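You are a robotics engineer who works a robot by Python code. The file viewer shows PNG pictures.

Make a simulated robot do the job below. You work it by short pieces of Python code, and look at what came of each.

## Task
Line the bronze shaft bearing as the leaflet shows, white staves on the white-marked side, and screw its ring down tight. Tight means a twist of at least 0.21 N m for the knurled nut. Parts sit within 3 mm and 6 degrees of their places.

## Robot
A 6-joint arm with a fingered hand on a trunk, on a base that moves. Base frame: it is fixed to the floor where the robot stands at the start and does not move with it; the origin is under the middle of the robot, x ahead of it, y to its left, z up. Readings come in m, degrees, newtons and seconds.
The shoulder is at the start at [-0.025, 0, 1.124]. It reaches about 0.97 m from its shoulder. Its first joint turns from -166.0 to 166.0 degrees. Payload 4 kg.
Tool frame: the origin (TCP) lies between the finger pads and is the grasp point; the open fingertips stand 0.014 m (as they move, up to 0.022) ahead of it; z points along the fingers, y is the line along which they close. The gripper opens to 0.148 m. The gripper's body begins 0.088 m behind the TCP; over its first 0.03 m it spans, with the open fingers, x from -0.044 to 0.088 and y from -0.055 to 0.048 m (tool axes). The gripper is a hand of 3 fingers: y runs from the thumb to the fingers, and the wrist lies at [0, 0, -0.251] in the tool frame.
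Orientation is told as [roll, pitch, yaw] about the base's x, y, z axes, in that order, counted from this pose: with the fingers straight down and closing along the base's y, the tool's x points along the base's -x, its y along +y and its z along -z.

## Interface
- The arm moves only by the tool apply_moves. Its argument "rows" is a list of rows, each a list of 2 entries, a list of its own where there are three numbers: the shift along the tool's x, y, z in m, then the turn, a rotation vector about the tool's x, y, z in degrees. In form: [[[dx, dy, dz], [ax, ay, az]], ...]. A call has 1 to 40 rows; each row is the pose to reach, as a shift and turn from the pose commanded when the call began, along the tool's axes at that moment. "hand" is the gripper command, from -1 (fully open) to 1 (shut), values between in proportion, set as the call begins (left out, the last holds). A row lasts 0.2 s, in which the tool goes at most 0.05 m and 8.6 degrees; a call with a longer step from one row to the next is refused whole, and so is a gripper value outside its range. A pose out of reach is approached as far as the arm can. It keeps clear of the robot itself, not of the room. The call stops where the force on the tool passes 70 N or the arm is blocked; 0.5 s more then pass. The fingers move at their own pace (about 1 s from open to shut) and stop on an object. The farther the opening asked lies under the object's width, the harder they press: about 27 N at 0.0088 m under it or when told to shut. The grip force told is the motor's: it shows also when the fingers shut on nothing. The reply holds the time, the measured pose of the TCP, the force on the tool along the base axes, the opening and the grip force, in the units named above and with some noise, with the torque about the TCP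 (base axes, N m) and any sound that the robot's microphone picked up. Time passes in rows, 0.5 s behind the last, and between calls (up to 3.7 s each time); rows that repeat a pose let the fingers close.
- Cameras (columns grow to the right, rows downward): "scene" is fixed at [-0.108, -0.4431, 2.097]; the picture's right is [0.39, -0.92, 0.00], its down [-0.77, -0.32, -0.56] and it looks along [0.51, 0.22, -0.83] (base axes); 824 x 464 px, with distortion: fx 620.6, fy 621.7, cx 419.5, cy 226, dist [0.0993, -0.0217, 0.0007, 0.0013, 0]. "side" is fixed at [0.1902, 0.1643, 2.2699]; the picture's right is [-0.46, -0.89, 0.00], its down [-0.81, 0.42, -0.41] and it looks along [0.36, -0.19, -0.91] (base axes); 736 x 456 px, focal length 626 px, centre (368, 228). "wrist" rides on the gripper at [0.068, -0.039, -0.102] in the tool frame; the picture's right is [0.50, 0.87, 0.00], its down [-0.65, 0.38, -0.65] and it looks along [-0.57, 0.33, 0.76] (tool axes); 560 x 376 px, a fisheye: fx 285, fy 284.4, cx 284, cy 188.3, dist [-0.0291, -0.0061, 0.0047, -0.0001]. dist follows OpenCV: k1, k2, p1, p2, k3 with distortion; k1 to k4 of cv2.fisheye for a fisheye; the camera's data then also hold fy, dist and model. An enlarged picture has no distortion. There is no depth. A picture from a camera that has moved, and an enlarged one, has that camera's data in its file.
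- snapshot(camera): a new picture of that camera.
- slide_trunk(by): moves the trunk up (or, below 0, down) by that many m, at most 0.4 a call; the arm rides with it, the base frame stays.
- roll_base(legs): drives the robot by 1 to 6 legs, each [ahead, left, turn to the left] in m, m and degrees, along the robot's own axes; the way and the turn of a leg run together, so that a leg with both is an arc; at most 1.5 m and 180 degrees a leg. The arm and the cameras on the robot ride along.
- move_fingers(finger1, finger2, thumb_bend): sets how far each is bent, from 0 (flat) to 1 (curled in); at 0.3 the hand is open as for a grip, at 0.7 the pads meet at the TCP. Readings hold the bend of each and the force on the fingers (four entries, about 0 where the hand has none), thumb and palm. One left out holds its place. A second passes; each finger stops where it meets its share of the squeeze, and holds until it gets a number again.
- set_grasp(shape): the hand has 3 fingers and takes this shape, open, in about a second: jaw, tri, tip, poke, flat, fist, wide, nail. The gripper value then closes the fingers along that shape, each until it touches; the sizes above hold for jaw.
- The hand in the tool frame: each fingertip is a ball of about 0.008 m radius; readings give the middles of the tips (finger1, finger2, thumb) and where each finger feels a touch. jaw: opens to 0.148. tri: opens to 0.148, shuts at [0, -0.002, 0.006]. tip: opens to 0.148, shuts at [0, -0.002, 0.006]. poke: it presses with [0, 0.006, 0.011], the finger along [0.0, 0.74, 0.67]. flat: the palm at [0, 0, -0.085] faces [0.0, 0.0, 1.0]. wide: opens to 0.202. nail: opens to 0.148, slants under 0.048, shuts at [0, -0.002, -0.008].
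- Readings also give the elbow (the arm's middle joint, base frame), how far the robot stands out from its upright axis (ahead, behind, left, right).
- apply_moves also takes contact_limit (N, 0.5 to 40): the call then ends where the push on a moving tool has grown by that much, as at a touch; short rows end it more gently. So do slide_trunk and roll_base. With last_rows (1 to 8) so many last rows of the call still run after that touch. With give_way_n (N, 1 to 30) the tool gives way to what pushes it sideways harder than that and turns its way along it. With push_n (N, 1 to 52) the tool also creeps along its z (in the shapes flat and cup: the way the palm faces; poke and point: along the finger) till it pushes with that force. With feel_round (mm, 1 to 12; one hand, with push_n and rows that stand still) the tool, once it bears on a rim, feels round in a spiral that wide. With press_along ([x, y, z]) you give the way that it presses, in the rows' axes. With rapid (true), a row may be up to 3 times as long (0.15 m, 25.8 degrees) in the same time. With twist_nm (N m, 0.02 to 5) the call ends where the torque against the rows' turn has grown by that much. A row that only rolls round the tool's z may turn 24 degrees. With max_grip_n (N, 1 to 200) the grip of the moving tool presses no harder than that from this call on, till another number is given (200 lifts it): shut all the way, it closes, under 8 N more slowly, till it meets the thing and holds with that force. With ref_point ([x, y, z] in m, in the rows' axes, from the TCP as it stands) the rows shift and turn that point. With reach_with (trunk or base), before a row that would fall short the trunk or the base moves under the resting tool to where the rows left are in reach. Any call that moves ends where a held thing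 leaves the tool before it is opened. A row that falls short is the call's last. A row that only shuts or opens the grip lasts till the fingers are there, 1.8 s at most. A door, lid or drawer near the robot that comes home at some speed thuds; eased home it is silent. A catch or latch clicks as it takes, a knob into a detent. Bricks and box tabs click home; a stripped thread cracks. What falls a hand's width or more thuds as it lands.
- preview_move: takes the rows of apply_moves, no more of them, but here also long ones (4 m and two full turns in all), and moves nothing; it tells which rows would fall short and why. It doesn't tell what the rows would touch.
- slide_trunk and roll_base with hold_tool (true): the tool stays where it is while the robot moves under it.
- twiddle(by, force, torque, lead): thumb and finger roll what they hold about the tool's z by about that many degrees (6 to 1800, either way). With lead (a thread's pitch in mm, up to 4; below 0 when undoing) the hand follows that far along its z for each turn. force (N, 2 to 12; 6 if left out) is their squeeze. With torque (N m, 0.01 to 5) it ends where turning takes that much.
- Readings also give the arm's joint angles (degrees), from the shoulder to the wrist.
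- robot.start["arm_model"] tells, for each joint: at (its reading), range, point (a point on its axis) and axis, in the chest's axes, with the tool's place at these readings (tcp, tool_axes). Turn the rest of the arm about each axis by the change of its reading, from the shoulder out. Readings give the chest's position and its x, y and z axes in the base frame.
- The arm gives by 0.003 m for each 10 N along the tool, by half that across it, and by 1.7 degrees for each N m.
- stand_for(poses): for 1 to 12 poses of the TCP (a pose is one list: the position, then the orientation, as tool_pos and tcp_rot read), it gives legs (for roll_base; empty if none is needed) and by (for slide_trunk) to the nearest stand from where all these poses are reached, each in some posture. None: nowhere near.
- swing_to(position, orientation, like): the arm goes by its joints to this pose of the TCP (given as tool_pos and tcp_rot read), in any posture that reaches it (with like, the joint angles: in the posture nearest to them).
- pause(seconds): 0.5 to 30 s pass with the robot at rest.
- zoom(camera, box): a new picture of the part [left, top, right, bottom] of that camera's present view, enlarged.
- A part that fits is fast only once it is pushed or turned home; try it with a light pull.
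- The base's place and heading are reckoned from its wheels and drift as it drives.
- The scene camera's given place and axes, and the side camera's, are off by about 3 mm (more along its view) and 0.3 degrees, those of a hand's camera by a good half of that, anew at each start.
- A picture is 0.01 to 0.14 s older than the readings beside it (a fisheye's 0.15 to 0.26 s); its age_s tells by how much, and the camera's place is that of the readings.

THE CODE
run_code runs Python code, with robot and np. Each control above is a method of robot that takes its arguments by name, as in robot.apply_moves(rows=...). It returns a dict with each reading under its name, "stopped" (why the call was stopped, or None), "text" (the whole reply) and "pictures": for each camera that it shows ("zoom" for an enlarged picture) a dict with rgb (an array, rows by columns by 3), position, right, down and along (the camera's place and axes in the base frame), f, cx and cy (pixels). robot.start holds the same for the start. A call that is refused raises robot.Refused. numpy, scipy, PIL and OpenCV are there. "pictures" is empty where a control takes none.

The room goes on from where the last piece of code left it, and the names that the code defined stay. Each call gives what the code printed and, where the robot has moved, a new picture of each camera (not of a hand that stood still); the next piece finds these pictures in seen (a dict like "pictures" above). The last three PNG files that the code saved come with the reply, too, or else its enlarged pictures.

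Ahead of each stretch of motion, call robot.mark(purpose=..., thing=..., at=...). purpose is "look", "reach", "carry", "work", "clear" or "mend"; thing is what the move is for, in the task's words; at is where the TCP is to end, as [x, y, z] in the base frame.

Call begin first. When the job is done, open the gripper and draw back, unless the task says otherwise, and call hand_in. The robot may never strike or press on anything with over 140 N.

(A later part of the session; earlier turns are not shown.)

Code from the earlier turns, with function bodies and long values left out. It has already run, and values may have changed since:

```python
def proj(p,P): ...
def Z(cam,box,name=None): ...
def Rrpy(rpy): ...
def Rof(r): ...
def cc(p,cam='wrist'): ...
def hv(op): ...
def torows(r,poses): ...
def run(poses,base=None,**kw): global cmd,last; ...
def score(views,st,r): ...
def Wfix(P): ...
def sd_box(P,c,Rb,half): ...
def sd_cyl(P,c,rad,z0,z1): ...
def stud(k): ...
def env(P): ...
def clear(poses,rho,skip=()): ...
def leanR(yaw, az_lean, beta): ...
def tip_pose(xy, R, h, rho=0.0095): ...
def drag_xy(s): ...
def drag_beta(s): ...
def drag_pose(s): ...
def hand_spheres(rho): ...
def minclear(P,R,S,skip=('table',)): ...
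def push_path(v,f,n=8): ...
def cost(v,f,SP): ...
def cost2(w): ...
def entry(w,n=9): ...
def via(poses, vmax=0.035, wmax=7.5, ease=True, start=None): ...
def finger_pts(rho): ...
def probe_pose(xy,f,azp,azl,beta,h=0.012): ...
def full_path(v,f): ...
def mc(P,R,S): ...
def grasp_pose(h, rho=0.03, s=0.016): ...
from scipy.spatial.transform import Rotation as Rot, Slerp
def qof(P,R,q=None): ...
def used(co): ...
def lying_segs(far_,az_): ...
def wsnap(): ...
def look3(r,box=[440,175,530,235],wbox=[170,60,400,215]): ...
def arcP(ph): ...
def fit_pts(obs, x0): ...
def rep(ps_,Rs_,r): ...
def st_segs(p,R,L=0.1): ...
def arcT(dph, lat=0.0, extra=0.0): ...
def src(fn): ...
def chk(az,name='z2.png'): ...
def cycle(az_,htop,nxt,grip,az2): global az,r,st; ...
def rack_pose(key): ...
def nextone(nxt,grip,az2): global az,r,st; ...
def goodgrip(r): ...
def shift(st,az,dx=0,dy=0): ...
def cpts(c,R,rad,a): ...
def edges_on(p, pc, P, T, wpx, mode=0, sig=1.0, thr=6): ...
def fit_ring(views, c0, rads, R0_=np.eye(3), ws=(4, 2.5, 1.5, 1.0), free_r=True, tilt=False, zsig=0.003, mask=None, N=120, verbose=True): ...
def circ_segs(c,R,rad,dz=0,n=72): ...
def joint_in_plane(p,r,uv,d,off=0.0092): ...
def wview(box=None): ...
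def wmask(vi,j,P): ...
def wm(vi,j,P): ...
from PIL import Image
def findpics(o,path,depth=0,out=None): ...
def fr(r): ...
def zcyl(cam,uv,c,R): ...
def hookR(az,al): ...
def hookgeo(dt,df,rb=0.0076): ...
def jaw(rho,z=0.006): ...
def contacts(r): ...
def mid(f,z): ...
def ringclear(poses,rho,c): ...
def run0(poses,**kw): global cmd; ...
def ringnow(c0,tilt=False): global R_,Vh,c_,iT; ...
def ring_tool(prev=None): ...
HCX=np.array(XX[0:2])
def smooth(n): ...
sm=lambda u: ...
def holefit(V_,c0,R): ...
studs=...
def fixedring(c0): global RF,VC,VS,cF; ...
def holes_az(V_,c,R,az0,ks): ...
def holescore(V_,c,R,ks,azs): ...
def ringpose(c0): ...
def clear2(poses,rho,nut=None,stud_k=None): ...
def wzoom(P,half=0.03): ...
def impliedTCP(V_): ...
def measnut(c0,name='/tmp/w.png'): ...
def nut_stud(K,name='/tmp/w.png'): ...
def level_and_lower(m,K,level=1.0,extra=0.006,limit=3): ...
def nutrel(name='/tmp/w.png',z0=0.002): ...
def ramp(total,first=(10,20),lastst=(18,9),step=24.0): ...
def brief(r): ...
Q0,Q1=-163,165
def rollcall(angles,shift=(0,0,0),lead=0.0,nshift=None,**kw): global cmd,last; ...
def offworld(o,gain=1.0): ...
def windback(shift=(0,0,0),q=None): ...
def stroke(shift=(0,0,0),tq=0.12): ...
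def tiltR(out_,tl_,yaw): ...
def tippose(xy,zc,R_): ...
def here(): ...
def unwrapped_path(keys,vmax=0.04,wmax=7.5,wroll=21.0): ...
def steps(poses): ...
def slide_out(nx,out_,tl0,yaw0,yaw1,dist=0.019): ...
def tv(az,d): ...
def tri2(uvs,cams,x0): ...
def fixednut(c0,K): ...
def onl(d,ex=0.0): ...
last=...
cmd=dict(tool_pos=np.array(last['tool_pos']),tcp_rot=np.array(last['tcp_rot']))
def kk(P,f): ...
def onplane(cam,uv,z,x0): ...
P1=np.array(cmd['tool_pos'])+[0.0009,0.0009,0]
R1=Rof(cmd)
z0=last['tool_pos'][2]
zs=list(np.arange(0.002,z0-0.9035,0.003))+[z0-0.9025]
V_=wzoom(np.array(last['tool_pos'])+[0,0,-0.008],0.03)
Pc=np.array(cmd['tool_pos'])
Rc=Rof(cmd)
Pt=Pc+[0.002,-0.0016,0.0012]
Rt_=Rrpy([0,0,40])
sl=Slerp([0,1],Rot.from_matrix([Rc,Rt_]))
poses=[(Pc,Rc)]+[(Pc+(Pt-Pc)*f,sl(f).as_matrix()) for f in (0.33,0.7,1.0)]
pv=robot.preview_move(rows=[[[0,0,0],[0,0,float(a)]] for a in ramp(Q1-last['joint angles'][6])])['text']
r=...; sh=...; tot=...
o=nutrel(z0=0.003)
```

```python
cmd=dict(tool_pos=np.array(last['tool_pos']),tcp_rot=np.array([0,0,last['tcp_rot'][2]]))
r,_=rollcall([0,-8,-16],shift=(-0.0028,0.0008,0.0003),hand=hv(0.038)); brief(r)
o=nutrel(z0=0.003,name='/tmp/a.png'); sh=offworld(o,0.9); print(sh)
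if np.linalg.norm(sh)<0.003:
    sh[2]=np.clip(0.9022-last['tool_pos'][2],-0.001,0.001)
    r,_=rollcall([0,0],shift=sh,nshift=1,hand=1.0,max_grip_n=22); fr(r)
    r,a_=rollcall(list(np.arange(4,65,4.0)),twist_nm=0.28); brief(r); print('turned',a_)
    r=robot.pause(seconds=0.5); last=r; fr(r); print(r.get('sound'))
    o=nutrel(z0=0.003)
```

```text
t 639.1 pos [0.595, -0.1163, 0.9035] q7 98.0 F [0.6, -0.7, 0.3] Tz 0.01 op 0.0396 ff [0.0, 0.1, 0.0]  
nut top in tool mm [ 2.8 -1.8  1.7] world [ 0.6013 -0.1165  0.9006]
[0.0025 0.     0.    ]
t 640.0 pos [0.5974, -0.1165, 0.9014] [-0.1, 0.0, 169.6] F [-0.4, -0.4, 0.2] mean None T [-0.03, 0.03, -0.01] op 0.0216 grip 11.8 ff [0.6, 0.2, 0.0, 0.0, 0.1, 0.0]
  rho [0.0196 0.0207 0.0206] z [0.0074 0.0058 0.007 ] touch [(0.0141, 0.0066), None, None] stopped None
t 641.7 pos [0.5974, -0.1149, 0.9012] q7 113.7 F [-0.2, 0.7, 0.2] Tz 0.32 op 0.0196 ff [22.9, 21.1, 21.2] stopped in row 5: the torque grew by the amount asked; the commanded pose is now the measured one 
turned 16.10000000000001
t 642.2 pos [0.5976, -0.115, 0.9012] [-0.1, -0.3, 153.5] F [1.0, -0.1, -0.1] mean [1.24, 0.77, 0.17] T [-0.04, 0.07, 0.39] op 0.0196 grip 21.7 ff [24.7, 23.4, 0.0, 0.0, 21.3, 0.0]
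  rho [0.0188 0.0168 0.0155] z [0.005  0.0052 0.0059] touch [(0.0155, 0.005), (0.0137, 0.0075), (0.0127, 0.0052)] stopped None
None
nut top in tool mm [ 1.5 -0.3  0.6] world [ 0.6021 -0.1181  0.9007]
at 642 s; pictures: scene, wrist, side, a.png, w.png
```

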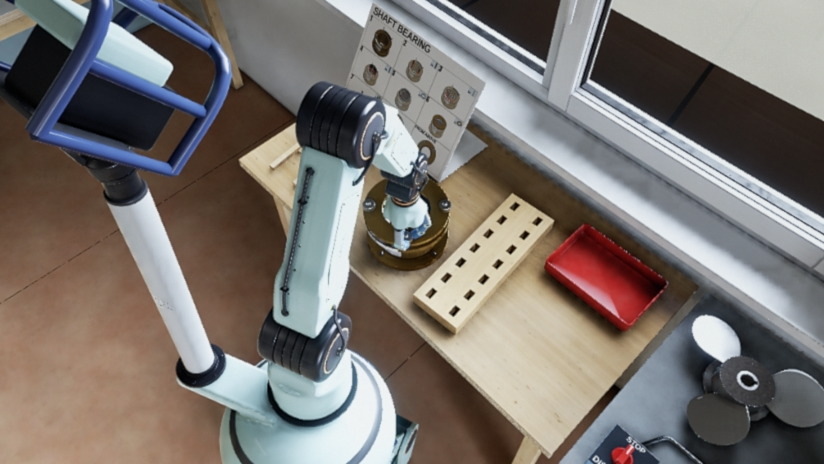

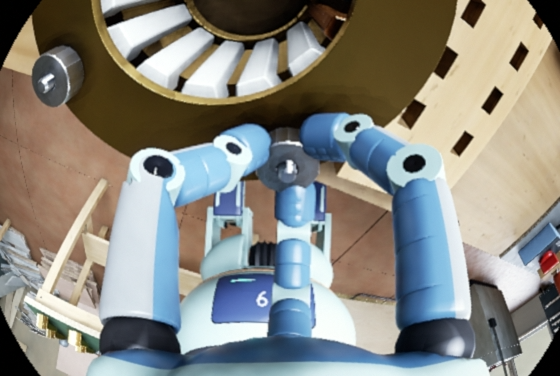

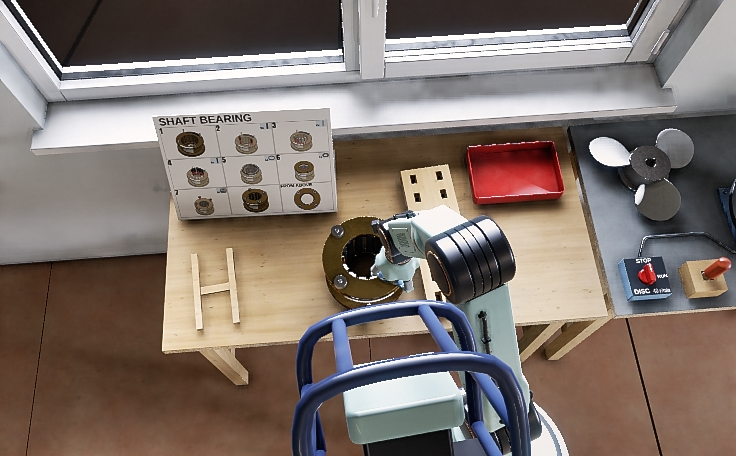

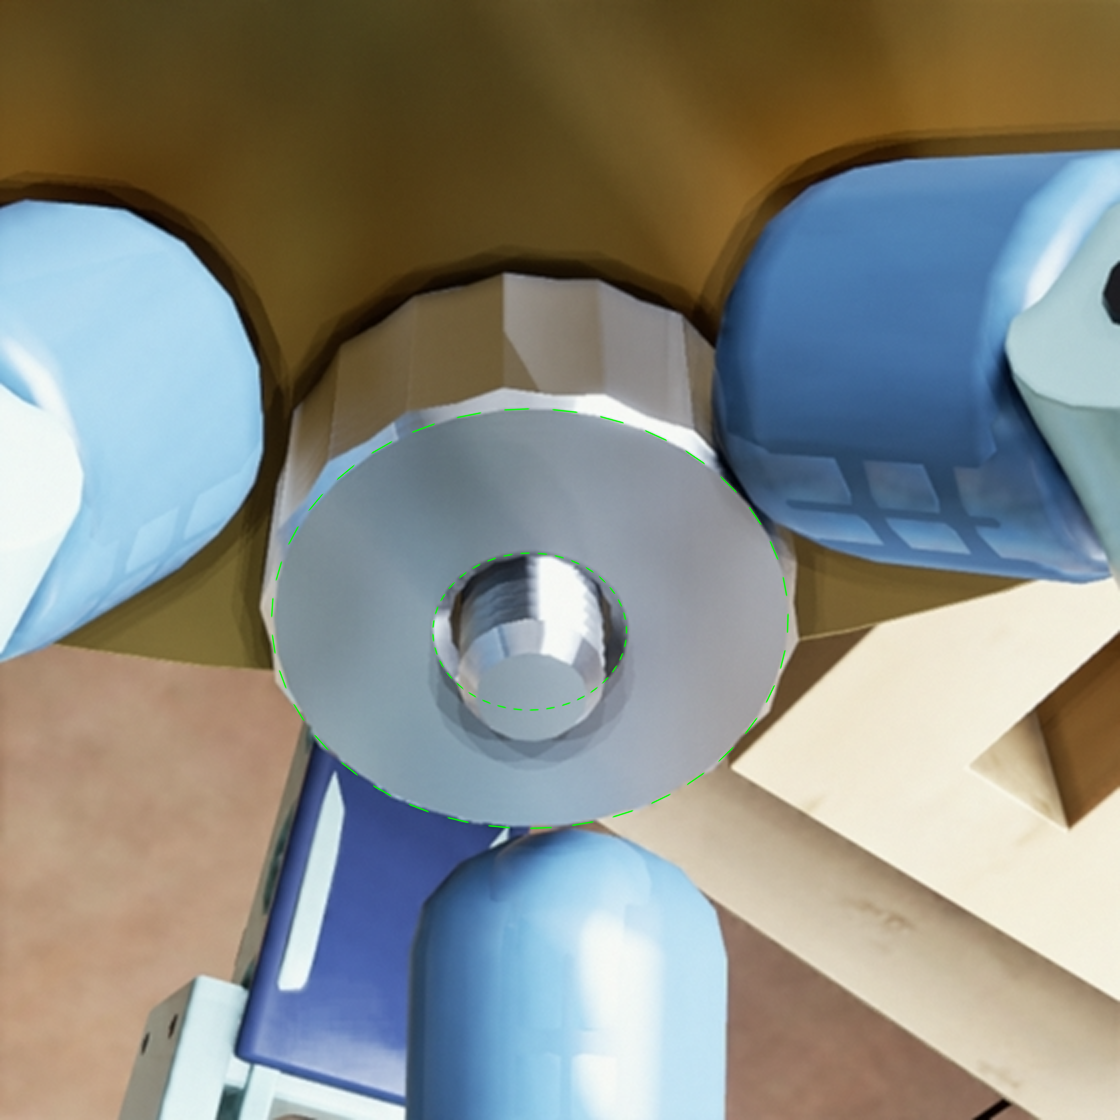

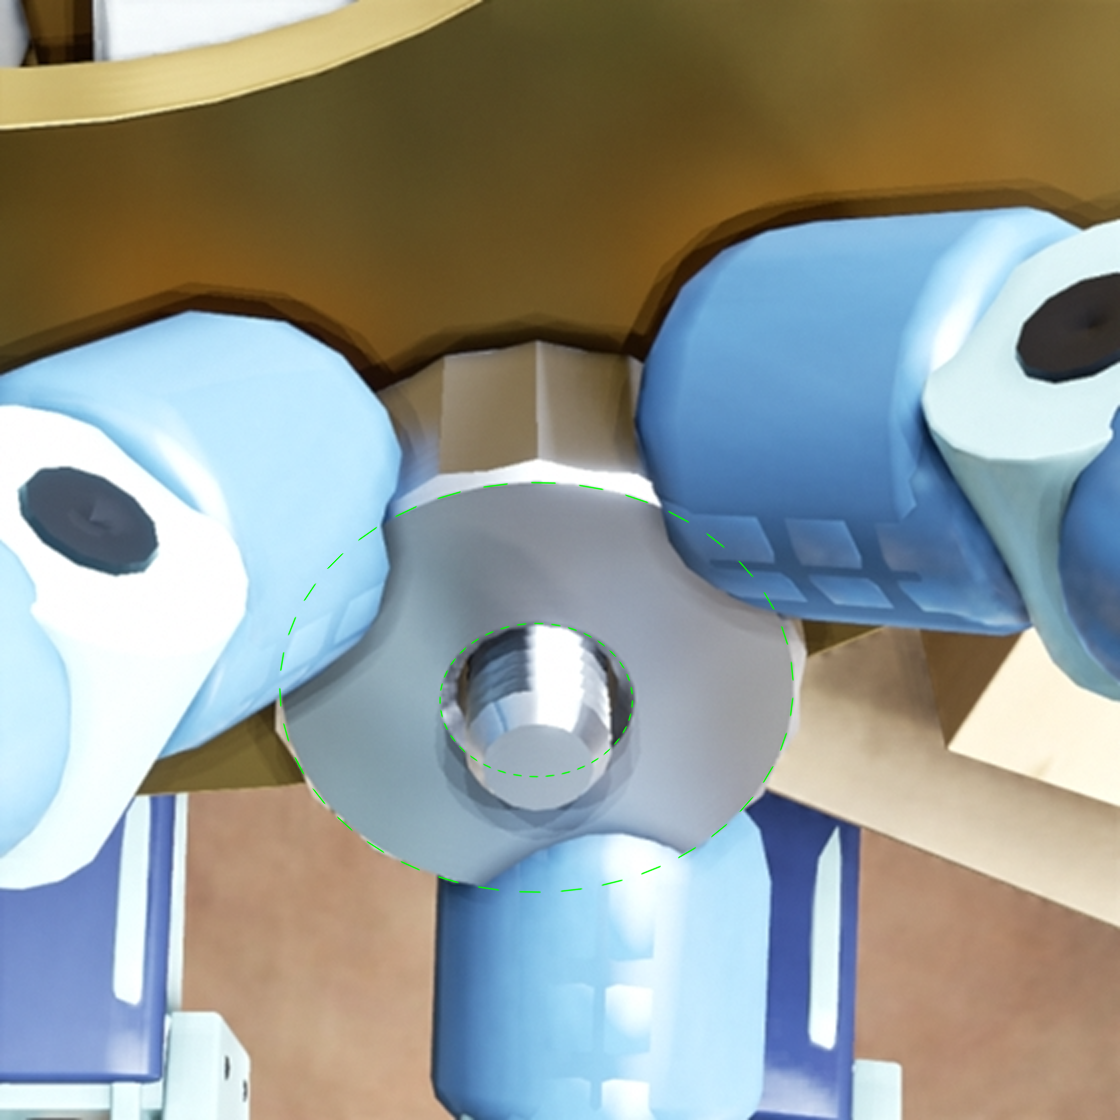

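```python
done_studs=[0,1,2,3]
cmd=dict(tool_pos=np.array(last['tool_pos']),tcp_rot=np.array([0,0,last['tcp_rot'][2]]))
h=here(); y0_=cmd['tcp_rot'][2]
keys=[(h,(0,0),y0_),(h+[0,0,0.04],(0,0),y0_),(h+[0,-0.02,0.09],(0,0),y0_),(np.r_[0.595,-0.22,1.055],(0,0),y0_)]
poses=unwrapped_path(keys,vmax=0.04)
print(steps(poses),robot.preview_move(rows=torows(cmd,poses))['text'][:150])
robot.mark(purpose='clear',thing='knurled nut',at=[0.595,-0.22,1.06])
r=robot.apply_moves(rows=[[[0,0,0],[0,0,0]]],hand=hv(0.045)); last=r; brief(r)
r=run(poses,base=cmd,hand=-1.0); fr(r)
a=Z('side',[305,200,425,320],'/tmp/a.png'); b=Z('scene',[340,155,475,280],'/tmp/b.png')
```

```text
[(16, 0.0, 0.0), (31, 0.0, 0.0), (38, 0.0, 0.0), (38, 0.0, 0.0), (37, 0.0, 0.0), (24, 0.0, 0.0), (14, 0.0, 0.0), (8, 0.0, 0.0)] every row is in reach
fingertips at the last pose, as now bent (base frame): [[0.608, -0.235, 1.055], [0.578, -0.227, 1.055], [0.601, -0.208, 1.054]]
t 643.5 pos [0.5972, -0.1151, 0.9016] q7 113.8 F [0.5, -0.8, 0.4] Tz -0.03 op 0.0458 ff [0.0, 0.0, 0.0]  
off cmd [-1.1  -0.6  -0.3   0.31  0.18 -0.3 ]
t 645.5 pos [0.5939, -0.2206, 1.0607] [-0.2, -0.3, 153.2] F [-0.5, -0.5, -0.1] mean None T [0.03, 0.03, 0.0] op 0.1479 grip 0.1 ff [0.0, 0.0, 0.1, 0.0, 0.1, 0.1]
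  rho [0.0827 0.0814 0.0821] z [0.0054 0.0061 0.0058] touch [] stopped None
at 645 s; pictures: scene, wrist, side, a.png, b.png
```

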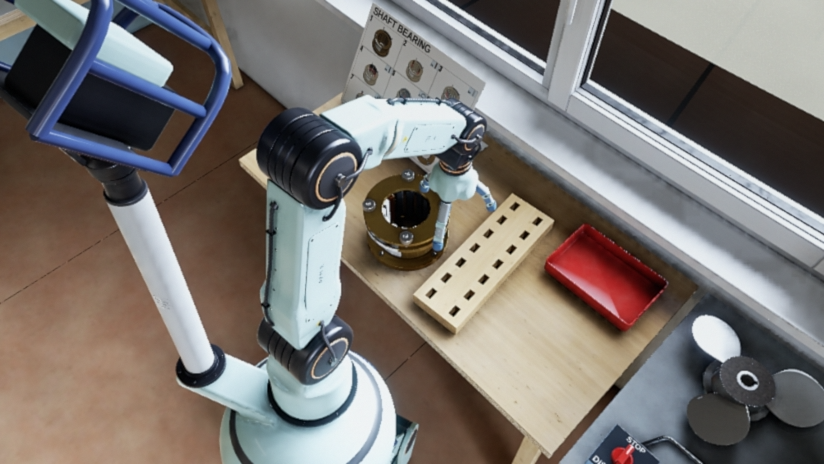

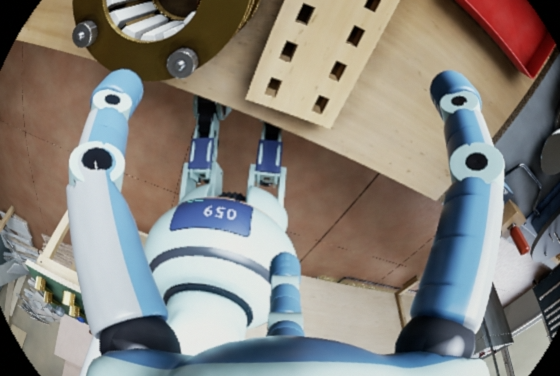

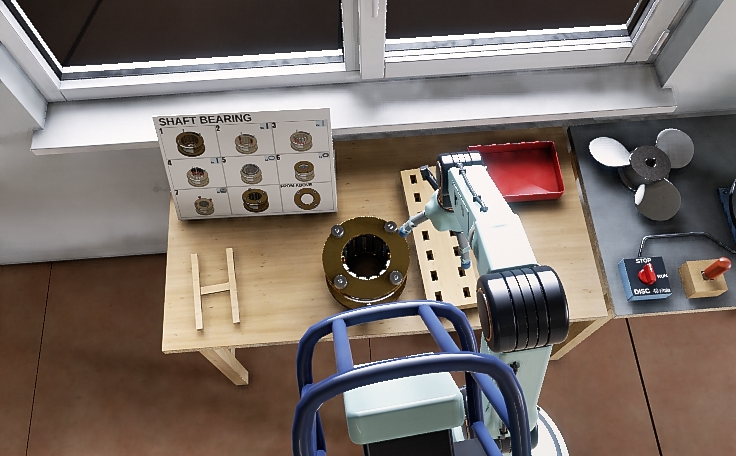

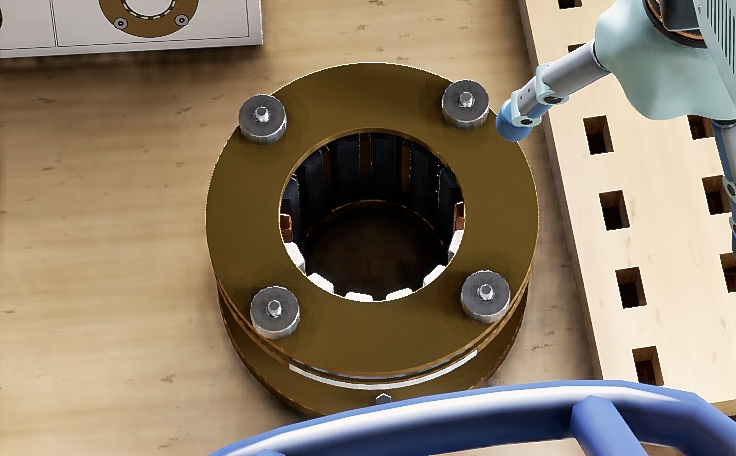

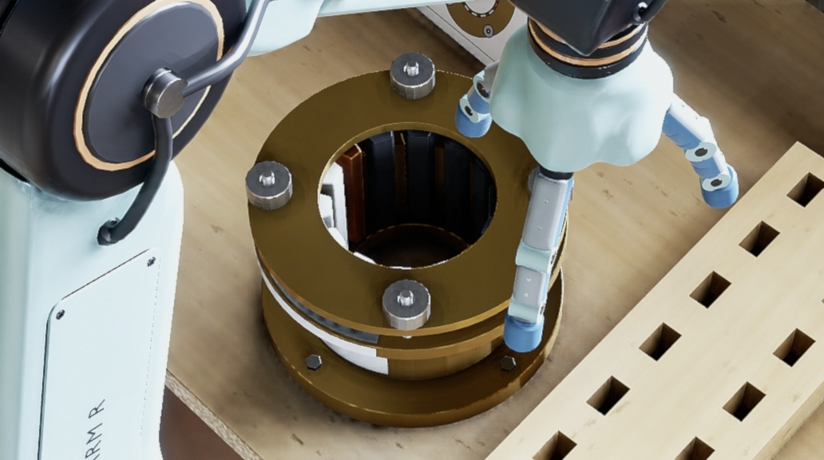

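```python
for k in range(4):
    vs=[]
    for camn in (('scene','side') if k!=3 else ('side',)):
        full=robot.snapshot(camera=camn)['pictures'][camn]; uv=proj(cc(full,camn),np.r_[studs[k],0.8986][None])[0]
        p=Z(camn,[uv[0]-22,uv[1]-22,uv[0]+22,uv[1]+22]); vs.append((p,cc(p,camn)))
    cN,_,_=fit_ring(vs,np.r_[studs[k],0.8986],[(0.0142,0)],free_r=False,tilt=False,zsig=0.002,ws=(1.2,0.8,0.5),N=64,verbose=False)
    print(k,cN.round(4),'off stud',((cN[:2]-studs[k])*1000).round(1))
fixedring(np.r_[HCX,0.8848])
a=Z('side',[150,105,340,225],'/tmp/a.png'); b=Z('side',[215,178,330,220],'/tmp/b.png'); c_=Z('side',[320,212,412,312],'/tmp/d.png')
```

```text
0 [ 0.7657 -0.0469  0.8987] off stud [0.1 0.1]
1 [0.6467 0.003  0.8987] off stud [ 0.1 -0.2]
2 [ 0.5963 -0.1158  0.8997] off stud [-0.1 -0. ]
3 [ 0.7138 -0.1643  0.9036] off stud [-1.6  1.6]
ring [ 0.6799 -0.0801  0.885 ] tilt [-0.36  0.26] radii [0.104  0.0584] [(108, 0.14), (119, 0.17), (86, 0.16), (111, 0.14)]
at 645 s; pictures: a.png, b.png, d.png
```

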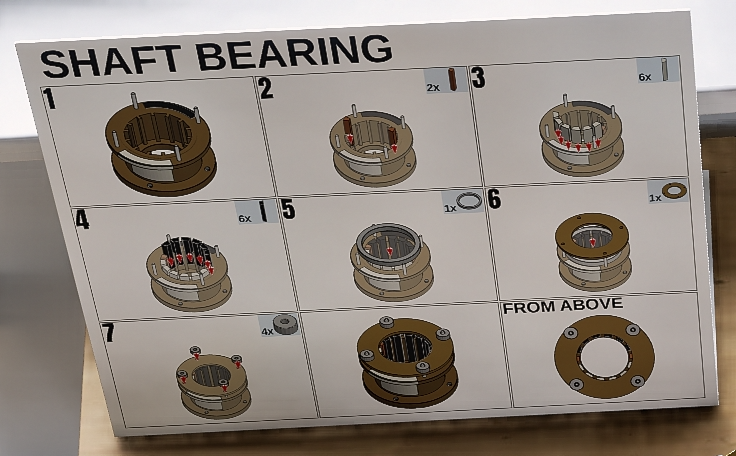

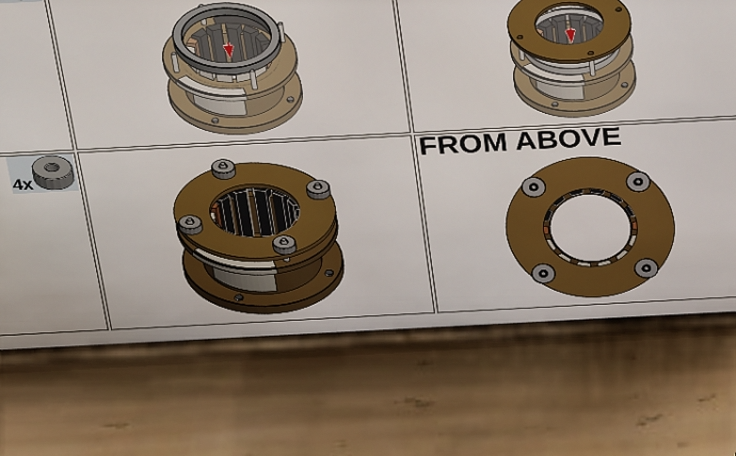

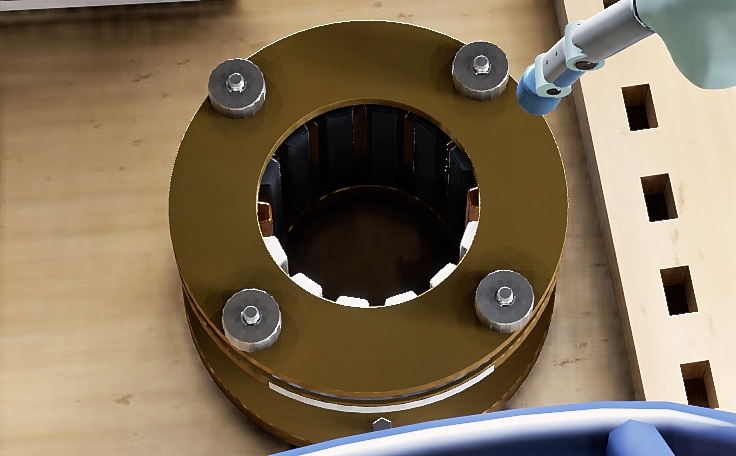

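Request:
hand_in()

```text
Handed in.
```

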